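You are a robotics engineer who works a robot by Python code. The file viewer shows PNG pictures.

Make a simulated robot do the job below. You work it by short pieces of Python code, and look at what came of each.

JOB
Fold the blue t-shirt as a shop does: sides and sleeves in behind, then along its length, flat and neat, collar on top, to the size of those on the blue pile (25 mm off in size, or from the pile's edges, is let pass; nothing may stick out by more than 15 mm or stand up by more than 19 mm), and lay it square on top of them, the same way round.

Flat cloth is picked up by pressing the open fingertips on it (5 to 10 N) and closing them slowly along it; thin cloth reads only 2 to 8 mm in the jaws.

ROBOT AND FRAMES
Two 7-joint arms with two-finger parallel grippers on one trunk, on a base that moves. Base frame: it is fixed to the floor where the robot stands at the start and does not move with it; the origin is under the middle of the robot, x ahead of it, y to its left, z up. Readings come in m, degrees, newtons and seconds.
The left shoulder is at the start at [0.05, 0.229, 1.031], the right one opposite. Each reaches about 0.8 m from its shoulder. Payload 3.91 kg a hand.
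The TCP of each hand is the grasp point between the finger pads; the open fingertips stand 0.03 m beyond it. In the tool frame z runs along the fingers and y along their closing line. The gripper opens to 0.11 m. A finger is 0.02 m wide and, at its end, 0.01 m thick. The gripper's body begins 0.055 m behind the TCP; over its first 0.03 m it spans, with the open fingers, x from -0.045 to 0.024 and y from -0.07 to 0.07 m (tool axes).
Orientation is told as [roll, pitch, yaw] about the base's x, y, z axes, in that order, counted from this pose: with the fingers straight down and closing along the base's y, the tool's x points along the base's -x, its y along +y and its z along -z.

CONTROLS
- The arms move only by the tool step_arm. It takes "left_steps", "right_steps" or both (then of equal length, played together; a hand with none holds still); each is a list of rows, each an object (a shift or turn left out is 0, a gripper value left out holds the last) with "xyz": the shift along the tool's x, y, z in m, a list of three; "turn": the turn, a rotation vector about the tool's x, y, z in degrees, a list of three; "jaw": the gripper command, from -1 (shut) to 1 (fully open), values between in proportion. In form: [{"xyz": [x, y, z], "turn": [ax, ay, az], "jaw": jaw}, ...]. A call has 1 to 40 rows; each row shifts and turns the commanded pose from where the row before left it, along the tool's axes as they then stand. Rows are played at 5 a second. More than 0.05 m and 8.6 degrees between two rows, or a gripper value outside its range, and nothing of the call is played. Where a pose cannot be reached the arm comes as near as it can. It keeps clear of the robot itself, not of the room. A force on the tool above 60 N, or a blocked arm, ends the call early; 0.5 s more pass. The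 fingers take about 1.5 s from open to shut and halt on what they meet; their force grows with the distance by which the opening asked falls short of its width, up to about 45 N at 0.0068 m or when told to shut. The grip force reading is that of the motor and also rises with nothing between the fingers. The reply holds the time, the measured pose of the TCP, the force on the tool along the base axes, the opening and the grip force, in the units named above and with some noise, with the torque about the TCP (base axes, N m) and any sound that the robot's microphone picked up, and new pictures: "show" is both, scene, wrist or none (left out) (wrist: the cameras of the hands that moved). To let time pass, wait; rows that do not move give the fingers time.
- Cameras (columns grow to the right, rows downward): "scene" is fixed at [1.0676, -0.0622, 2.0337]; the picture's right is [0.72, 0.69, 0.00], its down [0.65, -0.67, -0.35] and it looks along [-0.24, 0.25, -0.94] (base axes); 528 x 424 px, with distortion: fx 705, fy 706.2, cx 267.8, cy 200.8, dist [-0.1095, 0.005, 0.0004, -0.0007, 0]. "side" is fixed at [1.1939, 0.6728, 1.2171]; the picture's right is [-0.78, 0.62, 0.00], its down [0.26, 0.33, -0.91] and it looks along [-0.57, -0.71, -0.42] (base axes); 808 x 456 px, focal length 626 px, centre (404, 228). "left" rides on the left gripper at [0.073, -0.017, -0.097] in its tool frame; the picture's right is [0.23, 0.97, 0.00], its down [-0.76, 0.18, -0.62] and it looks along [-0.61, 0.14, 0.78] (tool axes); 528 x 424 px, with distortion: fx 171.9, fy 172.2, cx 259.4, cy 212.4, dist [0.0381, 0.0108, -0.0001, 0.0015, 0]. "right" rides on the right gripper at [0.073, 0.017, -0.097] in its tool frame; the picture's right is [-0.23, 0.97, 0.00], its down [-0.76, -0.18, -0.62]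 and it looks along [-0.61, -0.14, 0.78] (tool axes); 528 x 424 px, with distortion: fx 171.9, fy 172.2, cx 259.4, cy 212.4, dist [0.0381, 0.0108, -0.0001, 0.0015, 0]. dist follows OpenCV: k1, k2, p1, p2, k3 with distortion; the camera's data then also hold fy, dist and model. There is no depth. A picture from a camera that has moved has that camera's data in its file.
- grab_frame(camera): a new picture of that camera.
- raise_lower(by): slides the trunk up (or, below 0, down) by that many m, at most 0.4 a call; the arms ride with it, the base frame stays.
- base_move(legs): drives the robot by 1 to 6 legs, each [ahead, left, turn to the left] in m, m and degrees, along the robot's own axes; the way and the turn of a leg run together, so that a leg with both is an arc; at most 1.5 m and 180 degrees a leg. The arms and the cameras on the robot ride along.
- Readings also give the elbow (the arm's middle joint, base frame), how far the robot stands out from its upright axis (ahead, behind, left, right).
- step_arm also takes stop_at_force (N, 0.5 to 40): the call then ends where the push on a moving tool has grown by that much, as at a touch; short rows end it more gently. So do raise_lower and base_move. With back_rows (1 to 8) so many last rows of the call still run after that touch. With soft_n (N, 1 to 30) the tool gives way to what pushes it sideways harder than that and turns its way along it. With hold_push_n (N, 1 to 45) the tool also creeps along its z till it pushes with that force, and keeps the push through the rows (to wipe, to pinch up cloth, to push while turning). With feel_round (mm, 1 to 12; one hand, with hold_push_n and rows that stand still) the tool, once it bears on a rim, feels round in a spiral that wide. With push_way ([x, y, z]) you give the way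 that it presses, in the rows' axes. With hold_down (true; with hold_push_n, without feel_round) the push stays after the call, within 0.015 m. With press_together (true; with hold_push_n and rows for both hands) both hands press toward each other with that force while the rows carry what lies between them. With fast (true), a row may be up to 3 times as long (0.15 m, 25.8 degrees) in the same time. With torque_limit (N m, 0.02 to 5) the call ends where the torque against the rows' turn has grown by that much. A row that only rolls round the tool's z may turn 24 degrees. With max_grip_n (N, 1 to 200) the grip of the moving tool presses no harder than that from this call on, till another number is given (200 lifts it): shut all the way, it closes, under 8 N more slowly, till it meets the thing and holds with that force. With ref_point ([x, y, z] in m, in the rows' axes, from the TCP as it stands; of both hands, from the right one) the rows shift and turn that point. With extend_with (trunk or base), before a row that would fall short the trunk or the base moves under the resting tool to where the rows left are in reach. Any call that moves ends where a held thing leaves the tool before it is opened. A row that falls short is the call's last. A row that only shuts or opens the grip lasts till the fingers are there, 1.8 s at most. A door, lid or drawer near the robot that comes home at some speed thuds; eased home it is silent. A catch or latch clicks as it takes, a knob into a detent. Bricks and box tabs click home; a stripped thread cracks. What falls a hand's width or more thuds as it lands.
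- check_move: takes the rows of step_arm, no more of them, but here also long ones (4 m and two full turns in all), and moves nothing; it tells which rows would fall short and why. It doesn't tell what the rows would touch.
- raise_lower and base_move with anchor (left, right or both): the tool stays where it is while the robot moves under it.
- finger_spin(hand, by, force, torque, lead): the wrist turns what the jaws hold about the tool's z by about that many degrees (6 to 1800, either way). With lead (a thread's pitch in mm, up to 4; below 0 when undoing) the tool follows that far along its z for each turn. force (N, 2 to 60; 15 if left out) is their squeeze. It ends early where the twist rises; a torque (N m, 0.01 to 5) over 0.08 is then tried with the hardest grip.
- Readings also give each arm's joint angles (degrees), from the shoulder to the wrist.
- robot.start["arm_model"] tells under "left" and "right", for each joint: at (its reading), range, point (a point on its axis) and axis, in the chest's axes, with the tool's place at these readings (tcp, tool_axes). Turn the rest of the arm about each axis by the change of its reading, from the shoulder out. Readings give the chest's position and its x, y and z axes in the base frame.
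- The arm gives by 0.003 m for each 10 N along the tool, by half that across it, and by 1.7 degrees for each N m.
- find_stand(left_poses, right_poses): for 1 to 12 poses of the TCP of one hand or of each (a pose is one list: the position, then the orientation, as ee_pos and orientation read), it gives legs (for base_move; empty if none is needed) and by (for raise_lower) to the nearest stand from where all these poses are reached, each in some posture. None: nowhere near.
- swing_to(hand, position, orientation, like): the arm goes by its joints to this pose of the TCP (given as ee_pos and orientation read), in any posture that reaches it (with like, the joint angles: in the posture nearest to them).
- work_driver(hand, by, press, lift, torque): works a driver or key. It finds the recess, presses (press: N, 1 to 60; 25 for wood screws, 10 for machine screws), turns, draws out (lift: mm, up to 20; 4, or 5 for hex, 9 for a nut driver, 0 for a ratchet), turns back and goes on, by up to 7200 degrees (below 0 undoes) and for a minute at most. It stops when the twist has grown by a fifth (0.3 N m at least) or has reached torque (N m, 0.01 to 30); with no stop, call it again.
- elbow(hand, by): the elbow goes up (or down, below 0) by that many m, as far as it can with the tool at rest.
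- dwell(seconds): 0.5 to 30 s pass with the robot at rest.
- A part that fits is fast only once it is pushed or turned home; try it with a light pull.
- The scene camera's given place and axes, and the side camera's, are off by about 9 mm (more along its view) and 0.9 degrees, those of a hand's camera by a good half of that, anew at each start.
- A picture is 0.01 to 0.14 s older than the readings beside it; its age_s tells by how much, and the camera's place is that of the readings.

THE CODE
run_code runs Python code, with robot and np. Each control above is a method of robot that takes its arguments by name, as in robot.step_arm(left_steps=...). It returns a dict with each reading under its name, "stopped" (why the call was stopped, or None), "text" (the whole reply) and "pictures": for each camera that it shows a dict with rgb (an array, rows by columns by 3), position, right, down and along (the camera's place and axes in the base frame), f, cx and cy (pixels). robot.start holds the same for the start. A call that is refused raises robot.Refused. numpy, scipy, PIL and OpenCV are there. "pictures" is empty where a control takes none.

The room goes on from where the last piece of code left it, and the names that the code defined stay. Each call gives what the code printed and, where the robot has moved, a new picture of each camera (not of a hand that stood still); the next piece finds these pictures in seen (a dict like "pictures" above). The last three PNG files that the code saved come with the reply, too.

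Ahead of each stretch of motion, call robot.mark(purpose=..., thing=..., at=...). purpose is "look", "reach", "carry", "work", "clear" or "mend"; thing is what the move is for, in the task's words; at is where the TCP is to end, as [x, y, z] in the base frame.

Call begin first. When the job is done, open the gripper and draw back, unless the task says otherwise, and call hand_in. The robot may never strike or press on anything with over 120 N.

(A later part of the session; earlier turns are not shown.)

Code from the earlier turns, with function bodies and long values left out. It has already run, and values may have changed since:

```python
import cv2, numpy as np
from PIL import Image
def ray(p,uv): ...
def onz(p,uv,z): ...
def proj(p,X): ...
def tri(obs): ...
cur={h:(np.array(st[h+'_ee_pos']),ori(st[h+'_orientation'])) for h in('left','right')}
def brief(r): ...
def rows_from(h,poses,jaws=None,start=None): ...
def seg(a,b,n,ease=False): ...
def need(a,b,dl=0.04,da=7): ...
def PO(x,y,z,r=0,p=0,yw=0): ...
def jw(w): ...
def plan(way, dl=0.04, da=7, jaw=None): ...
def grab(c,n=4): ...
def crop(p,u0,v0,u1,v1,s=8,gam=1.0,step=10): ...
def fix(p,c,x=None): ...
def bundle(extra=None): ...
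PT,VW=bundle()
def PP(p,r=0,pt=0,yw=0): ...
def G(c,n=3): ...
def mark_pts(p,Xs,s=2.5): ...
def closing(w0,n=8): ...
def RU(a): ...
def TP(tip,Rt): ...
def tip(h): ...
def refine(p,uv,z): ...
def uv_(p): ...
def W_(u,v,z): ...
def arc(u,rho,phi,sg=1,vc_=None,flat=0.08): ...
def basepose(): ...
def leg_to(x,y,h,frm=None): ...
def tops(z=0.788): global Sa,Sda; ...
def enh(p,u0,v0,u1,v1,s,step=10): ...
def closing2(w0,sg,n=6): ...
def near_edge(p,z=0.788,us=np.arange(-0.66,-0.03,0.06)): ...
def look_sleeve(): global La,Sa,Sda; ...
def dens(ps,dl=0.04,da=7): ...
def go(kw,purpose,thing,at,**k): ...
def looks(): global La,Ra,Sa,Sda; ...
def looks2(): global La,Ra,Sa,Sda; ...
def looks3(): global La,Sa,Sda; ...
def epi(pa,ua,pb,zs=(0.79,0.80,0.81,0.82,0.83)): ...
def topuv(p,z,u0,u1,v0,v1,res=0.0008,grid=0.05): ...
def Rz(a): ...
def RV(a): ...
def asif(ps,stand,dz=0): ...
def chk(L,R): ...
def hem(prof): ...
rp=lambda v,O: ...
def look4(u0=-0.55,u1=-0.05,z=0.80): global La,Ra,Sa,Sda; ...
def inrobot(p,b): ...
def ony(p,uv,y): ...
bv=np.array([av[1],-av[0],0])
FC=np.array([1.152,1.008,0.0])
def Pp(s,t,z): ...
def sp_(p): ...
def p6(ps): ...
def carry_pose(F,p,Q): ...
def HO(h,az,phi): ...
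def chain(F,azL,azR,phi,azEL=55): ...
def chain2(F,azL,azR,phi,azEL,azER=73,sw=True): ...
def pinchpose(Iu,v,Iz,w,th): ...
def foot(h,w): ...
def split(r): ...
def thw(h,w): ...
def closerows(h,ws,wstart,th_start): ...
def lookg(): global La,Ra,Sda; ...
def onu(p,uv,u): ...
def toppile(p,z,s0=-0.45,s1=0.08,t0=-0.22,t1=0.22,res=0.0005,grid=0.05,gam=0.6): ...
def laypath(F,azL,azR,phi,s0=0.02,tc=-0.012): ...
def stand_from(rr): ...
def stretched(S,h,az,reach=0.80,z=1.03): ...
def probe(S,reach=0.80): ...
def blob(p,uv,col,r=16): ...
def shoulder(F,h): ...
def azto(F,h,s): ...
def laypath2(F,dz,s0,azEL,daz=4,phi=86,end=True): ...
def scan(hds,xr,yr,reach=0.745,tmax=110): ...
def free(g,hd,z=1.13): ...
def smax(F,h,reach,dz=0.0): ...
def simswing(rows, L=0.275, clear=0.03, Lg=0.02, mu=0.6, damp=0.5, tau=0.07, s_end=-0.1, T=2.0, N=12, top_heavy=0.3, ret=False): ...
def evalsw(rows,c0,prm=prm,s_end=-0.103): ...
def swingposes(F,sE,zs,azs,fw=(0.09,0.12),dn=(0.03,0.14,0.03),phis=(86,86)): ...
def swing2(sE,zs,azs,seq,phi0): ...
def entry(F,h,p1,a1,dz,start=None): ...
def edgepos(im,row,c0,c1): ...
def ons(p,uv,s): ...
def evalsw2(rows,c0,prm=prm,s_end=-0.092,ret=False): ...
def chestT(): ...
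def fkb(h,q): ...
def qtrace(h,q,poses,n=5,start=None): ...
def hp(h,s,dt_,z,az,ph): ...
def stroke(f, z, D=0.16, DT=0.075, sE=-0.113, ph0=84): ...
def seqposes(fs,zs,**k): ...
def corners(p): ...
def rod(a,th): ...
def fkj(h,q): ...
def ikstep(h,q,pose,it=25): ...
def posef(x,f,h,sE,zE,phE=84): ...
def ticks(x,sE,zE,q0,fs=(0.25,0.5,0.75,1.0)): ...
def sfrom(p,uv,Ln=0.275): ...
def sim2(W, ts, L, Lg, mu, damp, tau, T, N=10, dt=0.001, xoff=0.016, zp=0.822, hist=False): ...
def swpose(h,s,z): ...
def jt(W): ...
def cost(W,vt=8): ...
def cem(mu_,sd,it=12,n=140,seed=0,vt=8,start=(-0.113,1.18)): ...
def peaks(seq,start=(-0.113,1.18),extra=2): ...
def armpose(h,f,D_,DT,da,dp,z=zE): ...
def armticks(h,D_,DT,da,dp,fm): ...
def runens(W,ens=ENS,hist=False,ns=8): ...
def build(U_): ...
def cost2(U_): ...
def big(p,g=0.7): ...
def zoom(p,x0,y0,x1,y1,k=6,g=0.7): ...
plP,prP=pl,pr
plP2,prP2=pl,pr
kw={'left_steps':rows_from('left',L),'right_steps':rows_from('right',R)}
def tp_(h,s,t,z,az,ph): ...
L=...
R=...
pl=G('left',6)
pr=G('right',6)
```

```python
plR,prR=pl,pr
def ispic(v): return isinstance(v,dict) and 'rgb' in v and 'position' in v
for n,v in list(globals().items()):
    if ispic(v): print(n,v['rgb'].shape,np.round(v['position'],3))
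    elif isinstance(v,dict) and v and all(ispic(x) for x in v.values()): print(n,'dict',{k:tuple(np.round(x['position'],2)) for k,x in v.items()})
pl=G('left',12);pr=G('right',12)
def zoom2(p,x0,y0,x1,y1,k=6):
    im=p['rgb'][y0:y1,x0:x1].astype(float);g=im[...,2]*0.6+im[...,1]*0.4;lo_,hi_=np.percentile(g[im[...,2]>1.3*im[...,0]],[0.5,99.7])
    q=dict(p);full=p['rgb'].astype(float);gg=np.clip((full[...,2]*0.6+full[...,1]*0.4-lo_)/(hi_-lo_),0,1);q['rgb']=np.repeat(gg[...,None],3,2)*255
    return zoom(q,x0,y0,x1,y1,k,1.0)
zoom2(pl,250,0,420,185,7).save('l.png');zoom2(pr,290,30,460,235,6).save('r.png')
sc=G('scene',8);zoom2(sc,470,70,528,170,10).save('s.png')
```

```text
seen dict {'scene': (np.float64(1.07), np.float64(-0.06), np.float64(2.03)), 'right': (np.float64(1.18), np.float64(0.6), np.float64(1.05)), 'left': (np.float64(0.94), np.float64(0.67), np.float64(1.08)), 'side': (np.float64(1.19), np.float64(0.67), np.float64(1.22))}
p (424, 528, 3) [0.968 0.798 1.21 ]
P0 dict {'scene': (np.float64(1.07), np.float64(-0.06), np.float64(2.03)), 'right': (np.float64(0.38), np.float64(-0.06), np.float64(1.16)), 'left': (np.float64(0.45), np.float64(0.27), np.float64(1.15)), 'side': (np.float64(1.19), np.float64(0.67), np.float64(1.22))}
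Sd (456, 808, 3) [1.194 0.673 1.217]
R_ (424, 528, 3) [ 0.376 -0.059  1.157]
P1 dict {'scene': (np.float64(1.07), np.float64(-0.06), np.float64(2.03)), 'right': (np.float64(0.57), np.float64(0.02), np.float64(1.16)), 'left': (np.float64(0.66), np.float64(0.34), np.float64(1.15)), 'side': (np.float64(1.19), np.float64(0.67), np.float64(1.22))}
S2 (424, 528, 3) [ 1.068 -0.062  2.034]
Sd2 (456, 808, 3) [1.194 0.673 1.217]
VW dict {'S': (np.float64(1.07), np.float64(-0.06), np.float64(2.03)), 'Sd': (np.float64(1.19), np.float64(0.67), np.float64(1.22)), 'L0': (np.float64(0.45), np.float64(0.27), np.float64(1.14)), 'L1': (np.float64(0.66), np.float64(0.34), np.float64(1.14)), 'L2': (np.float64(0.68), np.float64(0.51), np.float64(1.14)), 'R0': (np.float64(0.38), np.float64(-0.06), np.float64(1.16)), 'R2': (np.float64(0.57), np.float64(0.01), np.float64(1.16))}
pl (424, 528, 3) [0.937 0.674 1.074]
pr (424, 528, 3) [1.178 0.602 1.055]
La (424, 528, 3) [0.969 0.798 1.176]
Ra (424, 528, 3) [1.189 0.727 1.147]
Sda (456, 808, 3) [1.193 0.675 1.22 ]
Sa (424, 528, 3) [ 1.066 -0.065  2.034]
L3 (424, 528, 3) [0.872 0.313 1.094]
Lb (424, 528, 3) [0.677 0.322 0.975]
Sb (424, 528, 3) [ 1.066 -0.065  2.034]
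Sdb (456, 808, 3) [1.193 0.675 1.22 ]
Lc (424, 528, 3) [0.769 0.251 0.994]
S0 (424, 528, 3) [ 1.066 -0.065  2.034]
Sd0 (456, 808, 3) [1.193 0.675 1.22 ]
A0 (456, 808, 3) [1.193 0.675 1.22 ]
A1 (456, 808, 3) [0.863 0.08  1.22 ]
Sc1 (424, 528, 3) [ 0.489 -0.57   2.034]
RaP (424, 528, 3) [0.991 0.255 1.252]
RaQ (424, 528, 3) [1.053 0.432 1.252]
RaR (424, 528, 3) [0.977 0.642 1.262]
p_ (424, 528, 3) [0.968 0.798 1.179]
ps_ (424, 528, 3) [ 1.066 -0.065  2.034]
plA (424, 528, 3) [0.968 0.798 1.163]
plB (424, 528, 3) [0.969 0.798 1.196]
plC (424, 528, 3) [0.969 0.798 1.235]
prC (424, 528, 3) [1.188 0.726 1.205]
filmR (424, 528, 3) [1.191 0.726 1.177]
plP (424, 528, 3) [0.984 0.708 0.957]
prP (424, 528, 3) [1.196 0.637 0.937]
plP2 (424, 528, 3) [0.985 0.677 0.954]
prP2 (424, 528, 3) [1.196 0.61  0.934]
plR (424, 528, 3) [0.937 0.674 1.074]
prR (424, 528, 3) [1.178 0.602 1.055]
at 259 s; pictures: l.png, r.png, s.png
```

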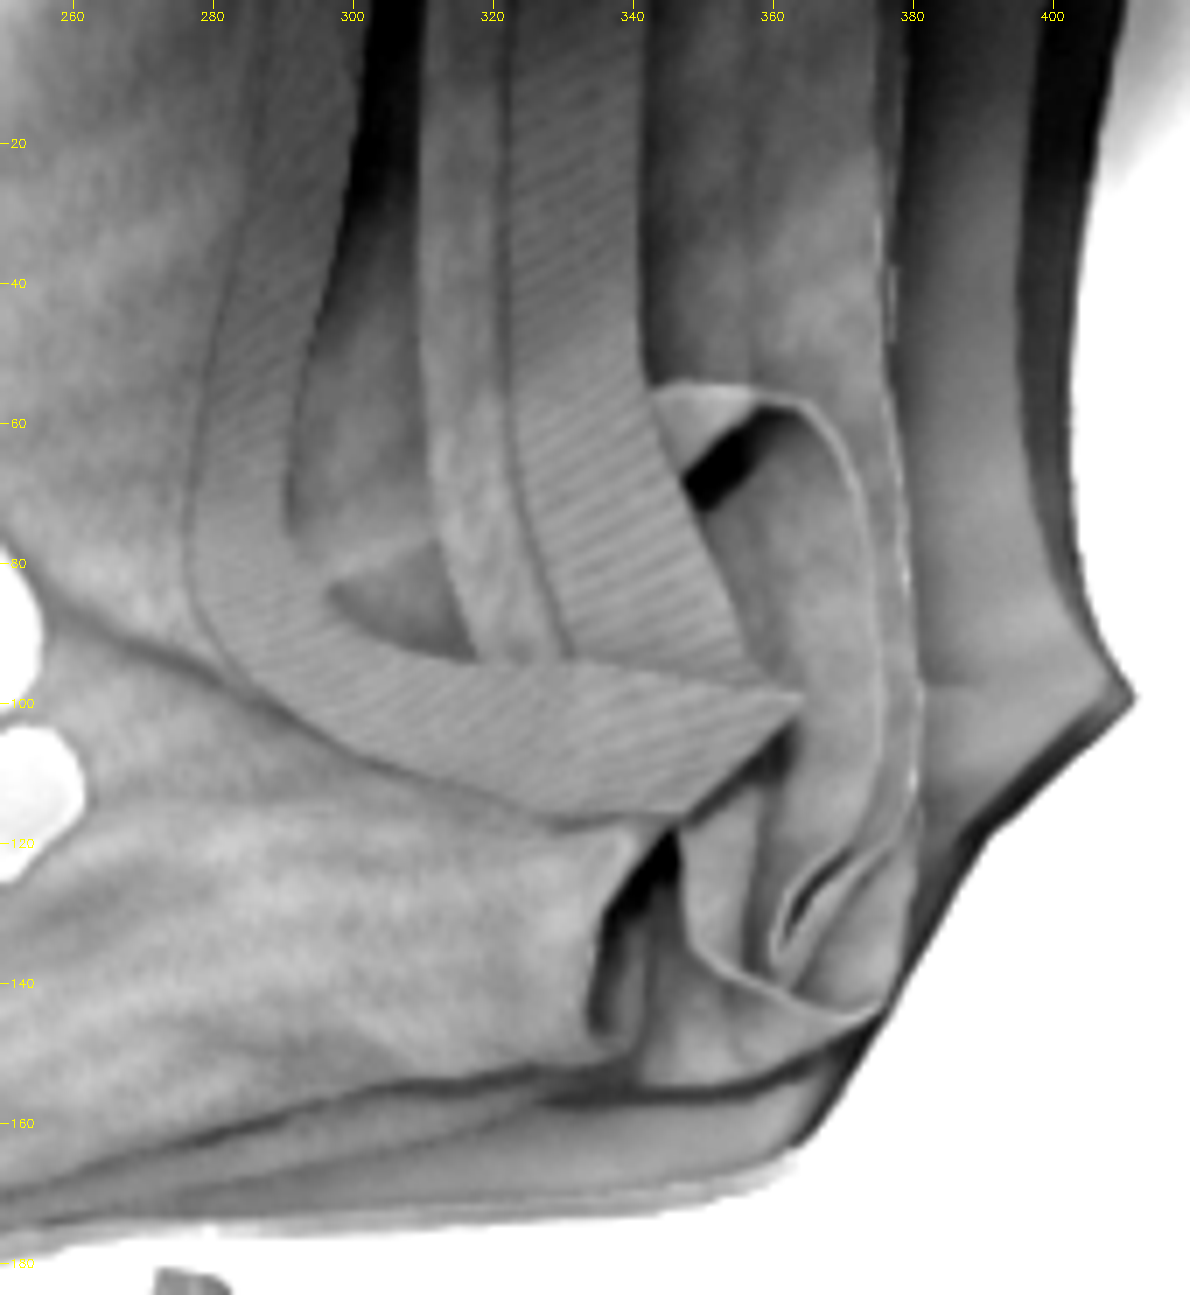

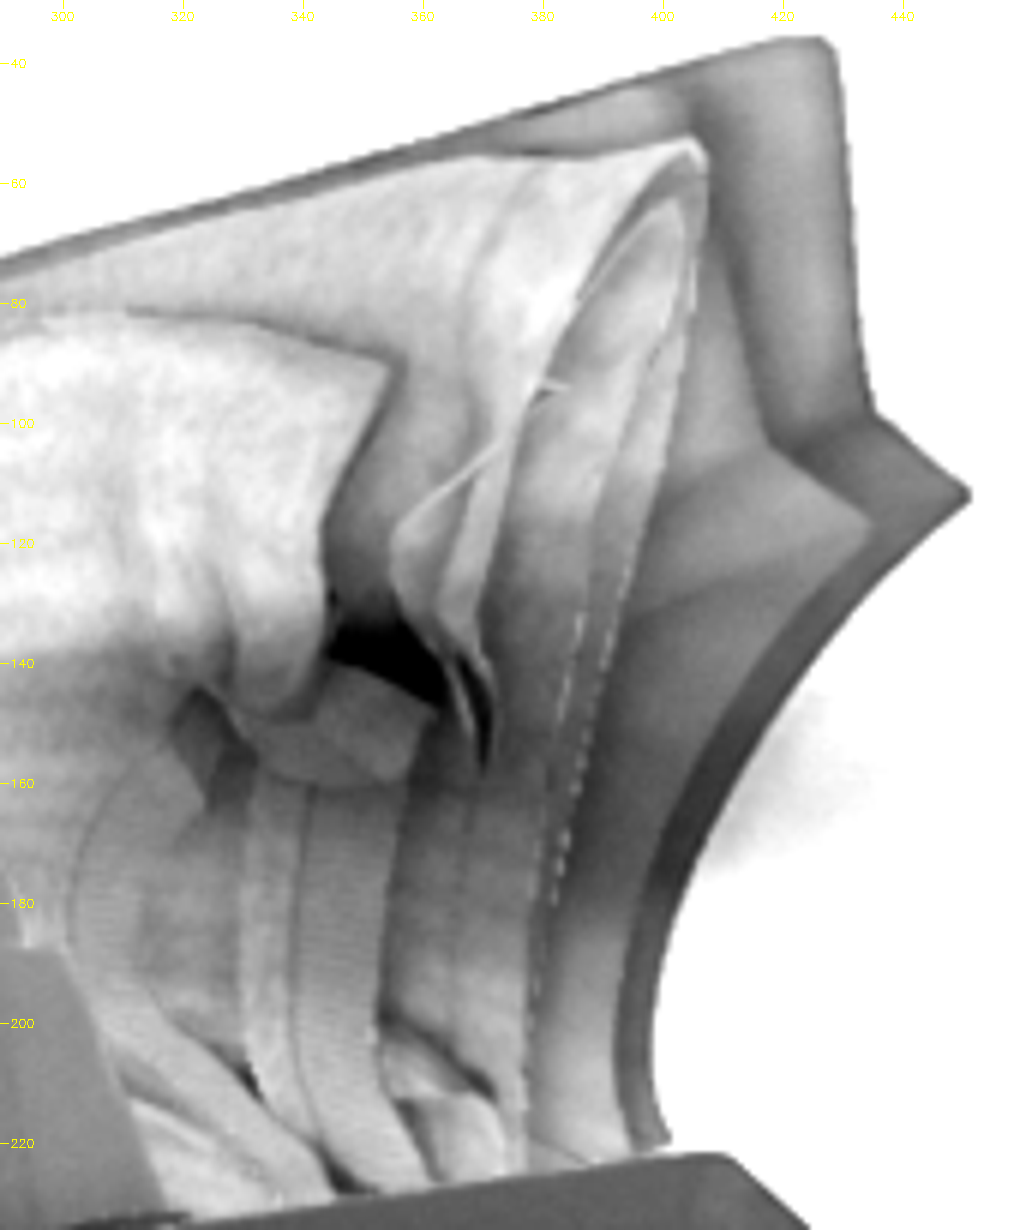

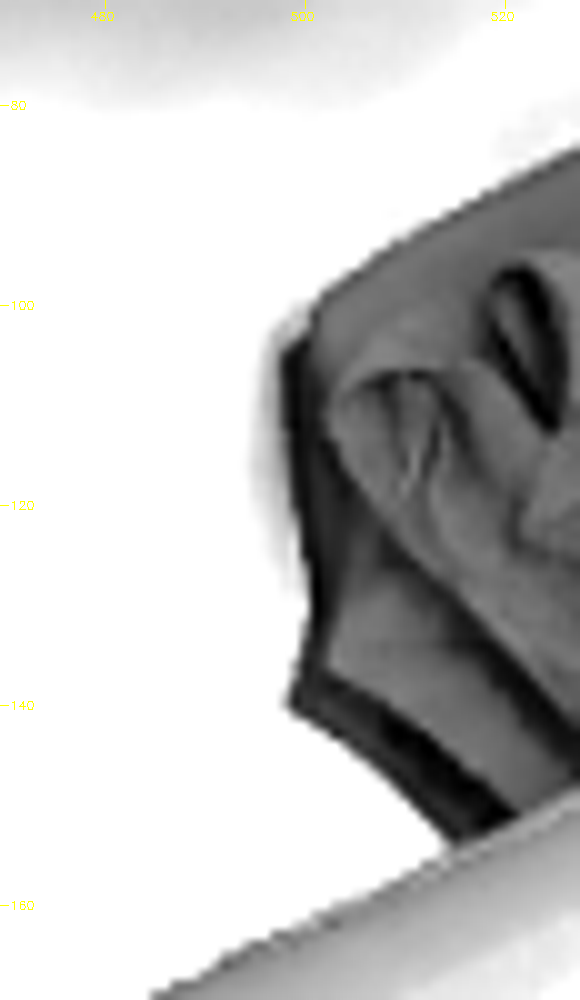

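```python
Image.fromarray(VW['S']['rgb']).resize((1056,848),Image.BICUBIC).save('s.png')
for n,v in list(globals().items()):
    if isinstance(v,(list,tuple)) and v and (ispic(v[0]) or (isinstance(v[0],tuple) and any(ispic(x) for x in v[0]))): print('list',n,len(v))
for nm,a,b_ in[('green',(247,88),(273,175)),('C',(209,50),(241,144)),('far corner',(174,38),(202,107)),('3',(240,134),(267,197)),('back fold pt',(297,84),(320,201)),('flap corner',(357,56),(373,212))]:
    X,e=tri([(pl,a),(pr,b_)]);print(nm,sp_(X),e)
```

```text
list film 27
list fr 3
list F1 7
list F2 3
list F3 1
list FF 27
green [-0.1655 -0.0045  0.8461] [0.0019, 0.0019]
C [-0.1165  0.0574  0.8636] [0.0031, 0.0031]
far corner [-0.0126  0.12    0.8549] [0.004, 0.004]
3 [-0.1355 -0.0624  0.849 ] [0.0029, 0.0029]
back fold pt [-0.2585 -0.0324  0.8508] [0.0058, 0.0058]
flap corner [-0.3253 -0.0324  0.8448] [0.0105, 0.0105]
at 259 s; pictures: s.png
```

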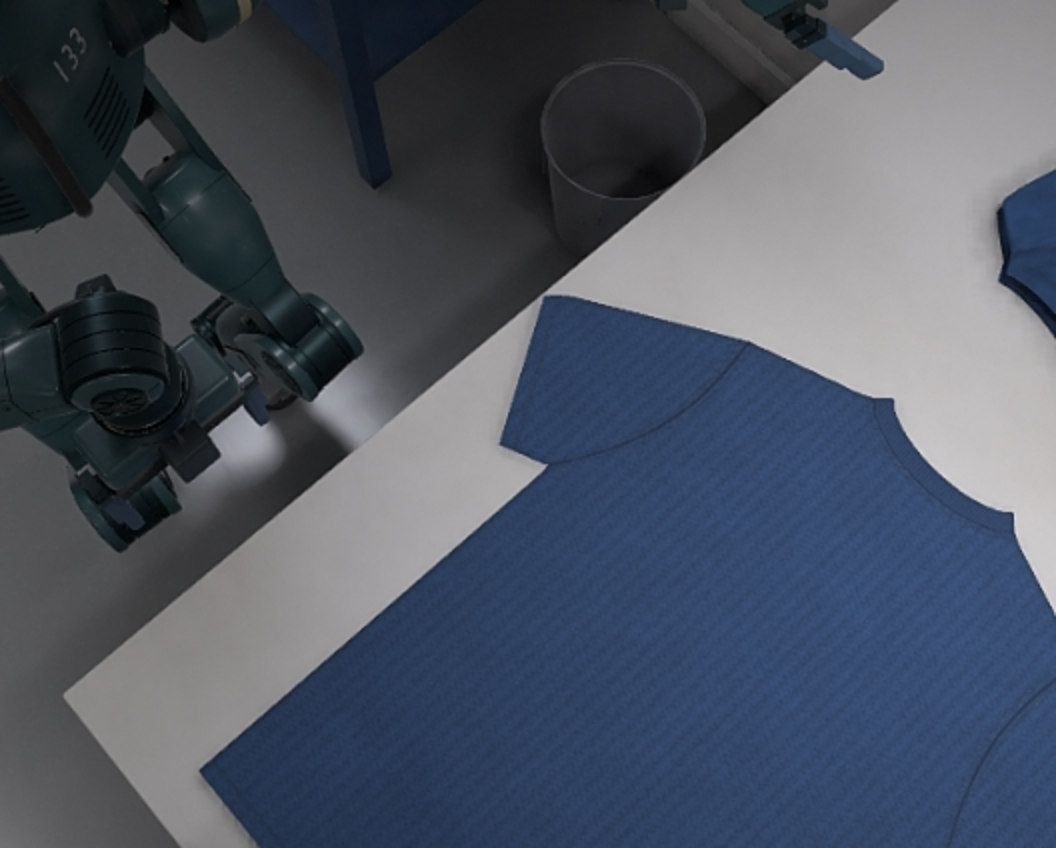

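```python
p0=VW['S']
pts={'tipN':(446.3,199),'tipF':(506.5,256.5),'bandN':(437,199),'shoulderN':(373.5,170.5),'hemN':(100,384.7),'hem2':(129,423),'pitN':(274,232),'backneck':(470,234)}
for k,v in pts.items(): print(k,uv_(onz(p0,v,0.786)))
print('pile tip',sp_(onz(p0,(501.5,136.5),0.808)),'lower',sp_(onz(p0,(499.5,140),0.79)),'shoulder',sp_(onz(p0,(501,103),0.808)))
for z in(0.83,0.84,0.85,0.86):
    print(z,'tipN',sp_(onz(pl,(364,99),z))[:2],'shN',sp_(onz(pl,(336,150),z))[:2],'shF',sp_(onz(pr,(357,89),z))[:2],'tipF',sp_(onz(pr,(362,148),z))[:2],'backband',sp_(onz(pl,(341,40),z))[:2],'front band',sp_(onz(pl,(277,75),z))[:2])
for z in(0.815,0.82,0.83): print(z,'hem',sp_(onz(pl,(376,143),z))[:2],sp_(onz(pl,(378,60),z))[:2],sp_(onz(pr,(407,56),z))[:2],sp_(onz(pr,(385,165),z))[:2],'pile tips',sp_(onz(pl,(408,97),z-0.01))[:2],sp_(onz(pr,(435,117),z-0.01))[:2])
print('scene tri',[ (sp_(tri([(pl,a),(sc,b_)])[0]),tri([(pl,a),(sc,b_)])[1]) for a,b_ in[((376,143),(502.5,110)),((336,150),(519,97)),((364,99),(521.5,124)),((408,97),(502,136.5))]])
```

```text
tipN [0.005  0.1497 0.786 ]
tipF [0.005  0.3043 0.786 ]
bandN [-0.0083  0.1376  0.786 ]
shoulderN [-0.0567  0.0141  0.786 ]
hemN [-0.697  -0.0196  0.786 ]
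hem2 [-0.6995  0.0649  0.786 ]
pitN [-0.283 -0.023  0.786]
backneck [-0.0134  0.2279  0.786 ]
pile tip [-0.3624 -0.0733  0.808 ] lower [-0.3605 -0.0735  0.79  ] shoulder [-0.3188 -0.1339  0.808 ]
0.83 tipN [-0.3184 -0.0676] shN [-0.2889 -0.1146] shF [-0.2946  0.1073] tipF [-0.3077  0.048 ] backband [-0.2941 -0.0068] front band [-0.2093 -0.0027]
0.84 tipN [-0.321  -0.0693] shN [-0.2927 -0.1144] shF [-0.2984  0.1089] tipF [-0.311   0.0523] backband [-0.2977 -0.011 ] front band [-0.2163 -0.0071]
0.85 tipN [-0.3236 -0.071 ] shN [-0.2965 -0.1142] shF [-0.3023  0.1105] tipF [-0.3142  0.0565] backband [-0.3013 -0.0152] front band [-0.2234 -0.0114]
0.86 tipN [-0.3262 -0.0726] shN [-0.3003 -0.1139] shF [-0.3061  0.1121] tipF [-0.3175  0.0607] backband [-0.3049 -0.0193] front band [-0.2305 -0.0157]
0.815 hem [-0.3285 -0.1148] [-0.325  -0.0347] [-0.3257  0.1216] [-0.3308  0.0219] pile tips [-0.3511 -0.0756] [-0.3575  0.069 ]
0.82 hem [-0.3295 -0.1146] [-0.3261 -0.0361] [-0.3268  0.122 ] [-0.3318  0.0244] pile tips [-0.3516 -0.0762] [-0.358   0.0705]
0.83 hem [-0.3316 -0.1144] [-0.3283 -0.039 ] [-0.3291  0.1229] [-0.3339  0.0295] pile tips [-0.3528 -0.0775] [-0.3589  0.0735]
scene tri [(array([-0.3297, -0.116 ,  0.8166]), [0.0015, 0.0015]), (array([-0.2946, -0.1164,  0.8385]), [0.0031, 0.0031]), (array([-0.3203, -0.0693,  0.8286]), [0.0029, 0.0029]), (array([-0.3508, -0.0755,  0.7915]), [0.002, 0.002])]
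at 259 s; pictures: none, as the robot has not moved
```

```python
L=[tp_('left',-0.295,-0.124,0.945,43,48),tp_('left',-0.308,-0.116,0.915,44,52),tp_('left',-0.315,-0.111,0.892,45,55)]
R=[tp_('right',-0.295,0.081,0.945,72,48),tp_('right',-0.308,0.089,0.915,71,52),tp_('right',-0.315,0.094,0.892,70,55)]
j=[jw(0.04),None,None]
r=go({'left_steps':rows_from('left',L,j),'right_steps':rows_from('right',R,j)},'reach','blue t-shirt',R[-1][0])
pl=G('left',12);pr=G('right',12)
zoom2(pl,190,20,420,230,5).save('l.png');zoom2(pr,200,60,430,250,5).save('r.png')
```

```text
stopped None t 259.7 base [0.4545, 0.3875, 50.8] chest [0.4533, 0.3858, 1.0802]
  left [0.9362, 0.7216, 0.9086] [-54.9, -0.1, 134.5] F [0.0, -0.3, 0.3] w 0.0396 gf 0.1 q [100.2, -16.0, -115.2, 69.6, -130.1, 64.1, 9.5]
  right [1.1419, 0.6565, 0.9084] [-55.0, -0.2, 160.1] F [0.1, 0.3, -0.2] w 0.0398 gf 0.0 q [88.7, 62.2, -99.7, 81.5, -89.1, 24.2, 90.4]
at 260 s; pictures: scene, right, left, side, l.png, r.png
```

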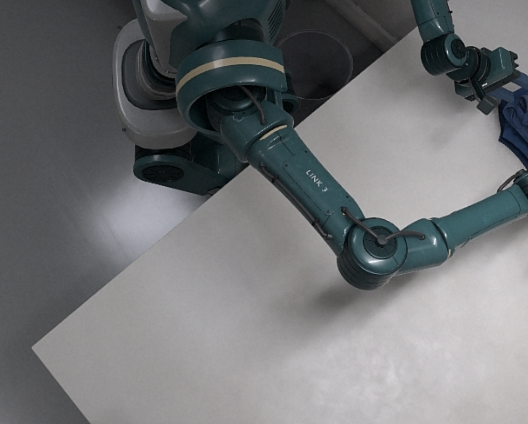

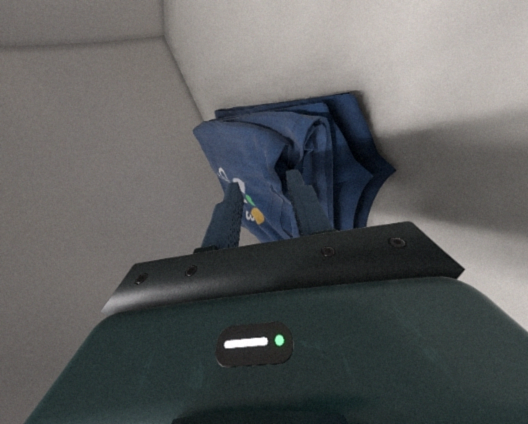

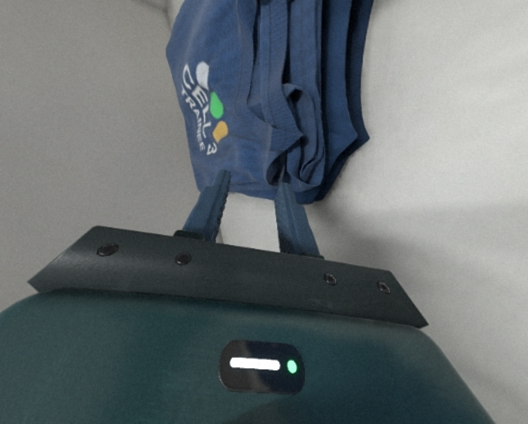

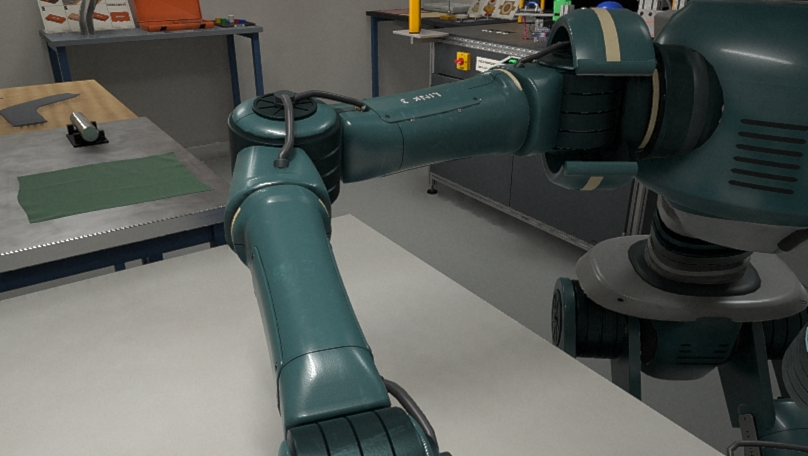

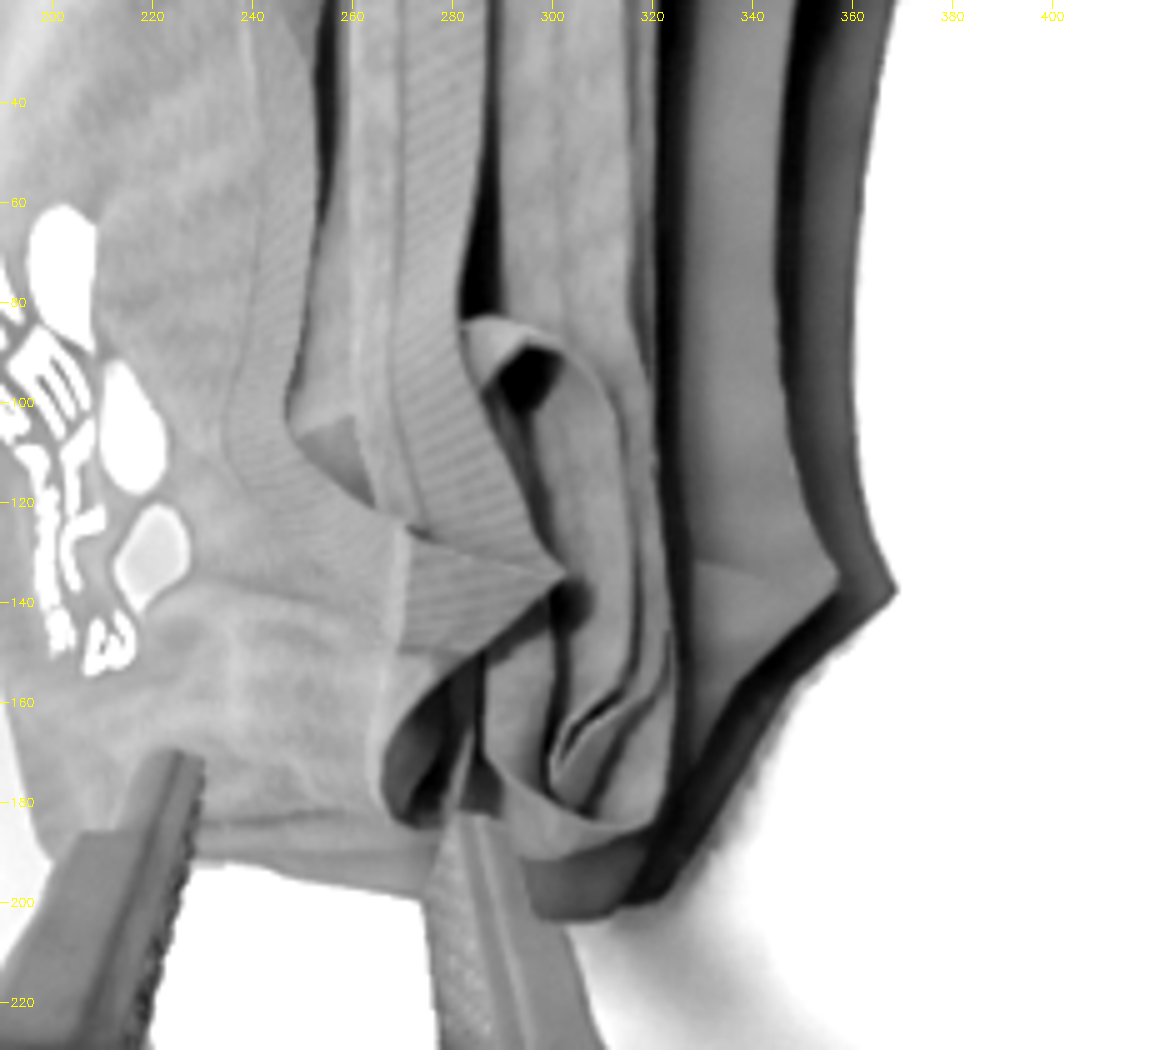

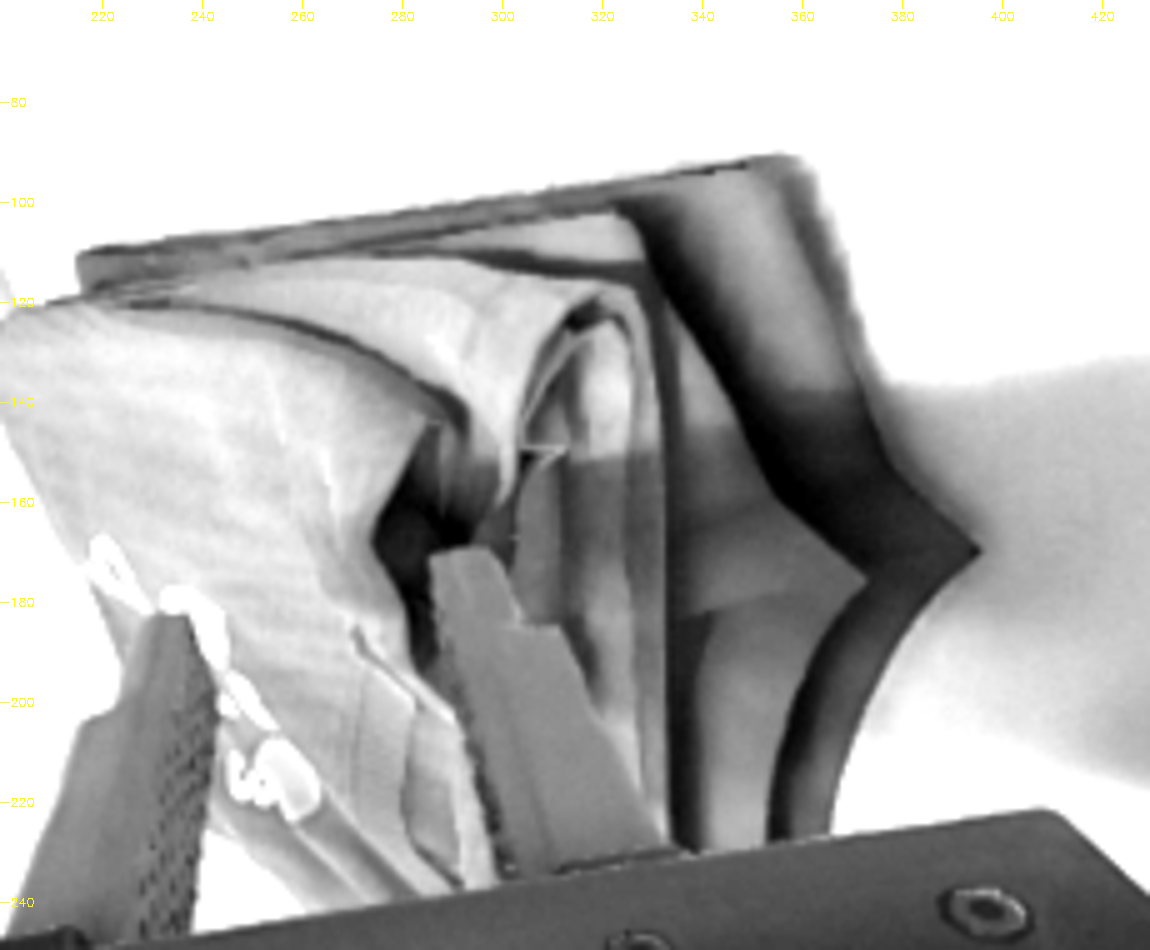

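```python
plS,prS=pl,pr
for nm,a,b_ in[('tipN',(364,99),(303,135)),('band base',(346,117),(286,150)),('sh arch',(336,131),(269,167)),('shN',(335,149),(271,185)),('hem corner',(375,143),(319,183)),('flap kink',(349,135),(287,171)),('inner kink',(361,137),(300,174)),('loop',(357,56),(296,87)),('loop2',(343,55),(282,85)),('pile tip top',(408,97),(357,135)),('pile tip low',(412,99),(369,138)),('zfold',(312,76),(260,102)),('pile sh',(363,163),(303,203))]:
    X,e=tri([(plR,a),(plS,b_)]);print('L',nm,sp_(X),e)
for nm,a,b_ in[('shF',(357,89),(286,144)),('sh arch',(344,122),(274,167)),('hem corner',(407,56),(324,118)),('thread',(384,94),(313,149)),('flap kink',(378,97),(303,150)),('pile tip top',(435,117),(373,175)),('pile tip low',(451,112),(396,170)),('pile sh',(405,44),(324,102)),('band notch',(322,144),(270,186))]:
    X,e=tri([(prR,a),(prS,b_)]);print('R',nm,sp_(X),e)
for h,p in(('left',plS),('right',prS)):
    Q=cur[h][1];n_=Q[:,1]*np.sign(Q[2,1]);print(h,'lower tip',sp_(tip(h)-0.02*n_),proj(p,tip(h)-0.02*n_).round(0),'upper',proj(p,tip(h)+0.02*n_).round(0))
zoom(prS,240,100,350,220,9,0.5).save('r.png');zoom(prR,300,40,420,180,8,0.5).save('l.png')
```

```text
L tipN [-0.3212 -0.0697  0.8409] [0.0002, 0.0002]
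L band base [-0.3065 -0.0813  0.8477] [0.0005, 0.0005]
L sh arch [-0.3036 -0.095   0.8678] [0.0003, 0.0003]
L shN [-0.3007 -0.1126  0.864 ] [0.0, 0.0]
L hem corner [-0.3302 -0.1141  0.8277] [0.0002, 0.0002]
L flap kink [-0.311  -0.1005  0.8515] [0.0003, 0.0003]
L inner kink [-0.3204 -0.1045  0.8438] [0.0007, 0.0007]
L loop [-0.3132 -0.031   0.841 ] [0.0001, 0.0001]
L loop2 [-0.3024 -0.0266  0.8471] [0.0002, 0.0002]
L pile tip top [-0.3511 -0.075   0.8054] [0.0007, 0.0007]
L pile tip low [-0.3523 -0.0765  0.7853] [0.0002, 0.0002]
L zfold [-0.2693 -0.03    0.8468] [0.0001, 0.0001]
L pile sh [-0.3226 -0.1328  0.842 ] [0.0006, 0.0006]
R shF [-0.3002  0.1102  0.8451] [0.0005, 0.0005]
R sh arch [-0.2966  0.0901  0.8608] [0.0038, 0.0038]
R hem corner [-0.3276  0.1239  0.8252] [0.0015, 0.0015]
R thread [-0.3187  0.1006  0.8302] [0.0011, 0.0011]
R flap kink [-0.3168  0.1021  0.8401] [0.0024, 0.0024]
R pile tip top [-0.3565  0.0677  0.7986] [0.0007, 0.0007]
R pile tip low [-0.3646  0.0648  0.7783] [0.0004, 0.0004]
R pile sh [-0.3223  0.1324  0.8182] [0.0025, 0.0025]
R band notch [-0.2717  0.0624  0.8564] [0.0005, 0.0005]
left lower tip [-0.3253 -0.117   0.875 ] [[280. 193.]] upper [[234. 184.]]
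right lower tip [-0.3261  0.0932  0.8748] [[283. 181.]] upper [[238. 190.]]
at 260 s; pictures: r.png, l.png
```

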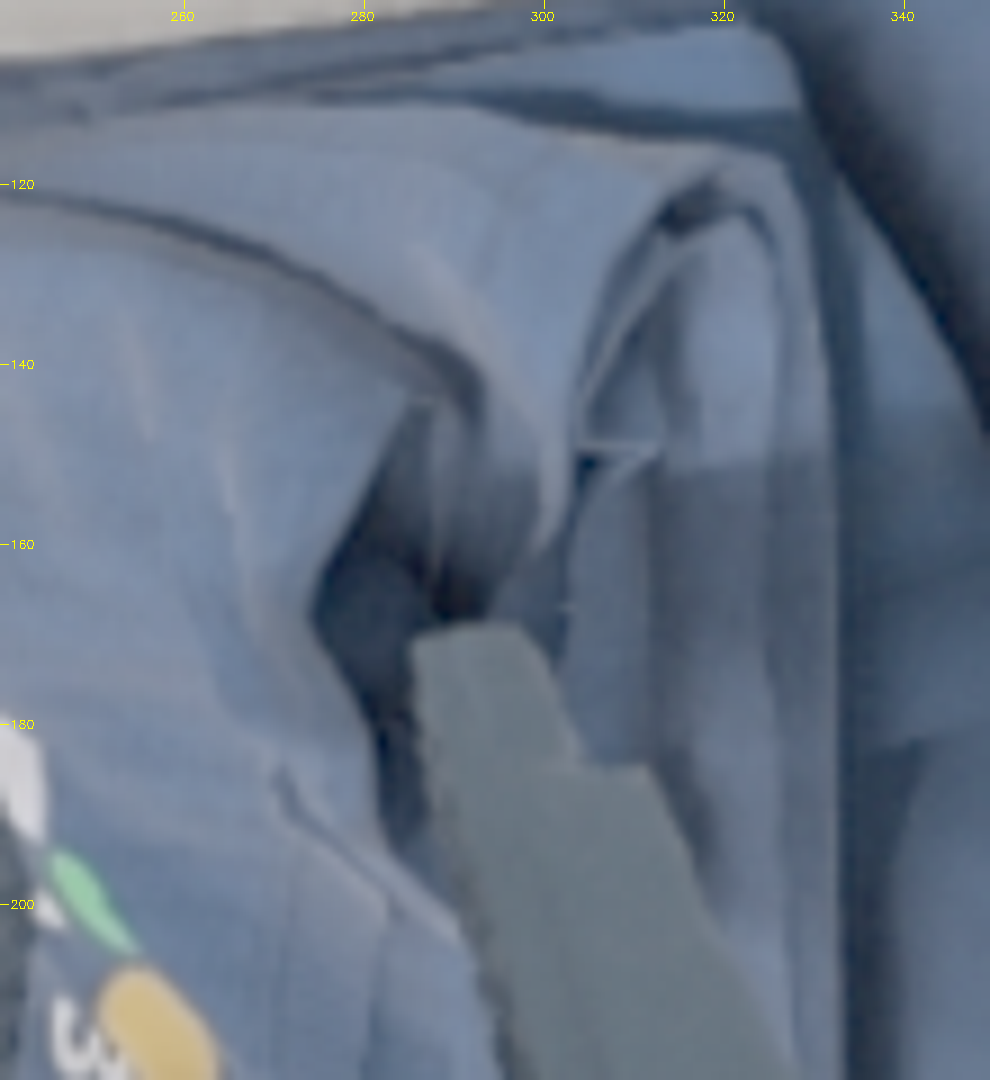

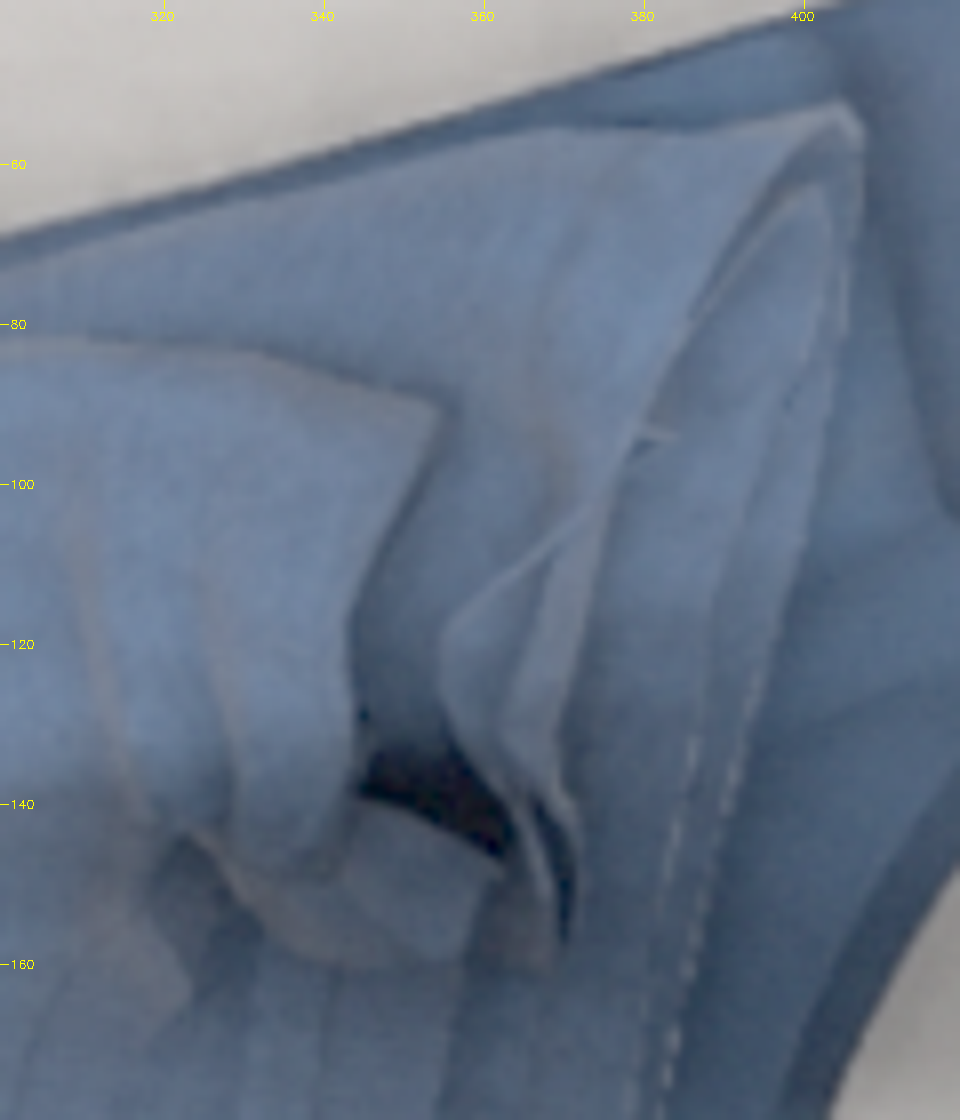

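```python
def low_(h,s,t,z,az,ph,w):
    Q=HO(h,az,ph);n_=Q[:,1]*np.sign(Q[2,1]);return TP(Pp(s,t,z)+n_*w/2,Q)
L=[low_('left',s,t,z,45,p,0.04) for s,t,z,p in[(-0.316,-0.108,0.863,59),(-0.305,-0.103,0.856,62),(-0.295,-0.100,0.852,62),(-0.286,-0.098,0.849,62)]]
R=[low_('right',s,t,z,70,p,0.04) for s,t,z,p in[(-0.313,0.091,0.860,59),(-0.301,0.09,0.852,62),(-0.29,0.09,0.848,62),(-0.28,0.09,0.846,62)]]
r=go({'left_steps':rows_from('left',L),'right_steps':rows_from('right',R)},'reach','blue t-shirt',R[-1][0])
pl=G('left',8);pr=G('right',8)
zoom(pl,180,80,360,250,6,0.5).save('l.png');zoom(pr,180,90,360,250,6,0.5).save('r.png')
```

```text
stopped None t 261.0 base [0.4545, 0.3875, 50.8] chest [0.4537, 0.3857, 1.0794]
  left [0.9631, 0.7508, 0.8821] [-61.9, -0.1, 135.1] F [-0.2, -0.6, 0.7] w 0.0395 gf 0.1 q [92.8, -19.0, -118.6, 58.5, -141.1, 59.9, 11.9]
  right [1.1511, 0.6979, 0.8783] [-62.0, 0.3, 159.9] F [-0.1, 0.1, -0.2] w 0.0398 gf 0.0 q [83.3, 54.6, -100.7, 72.7, -86.4, 11.4, 87.0]
at 261 s; pictures: scene, right, left, side, l.png, r.png
```

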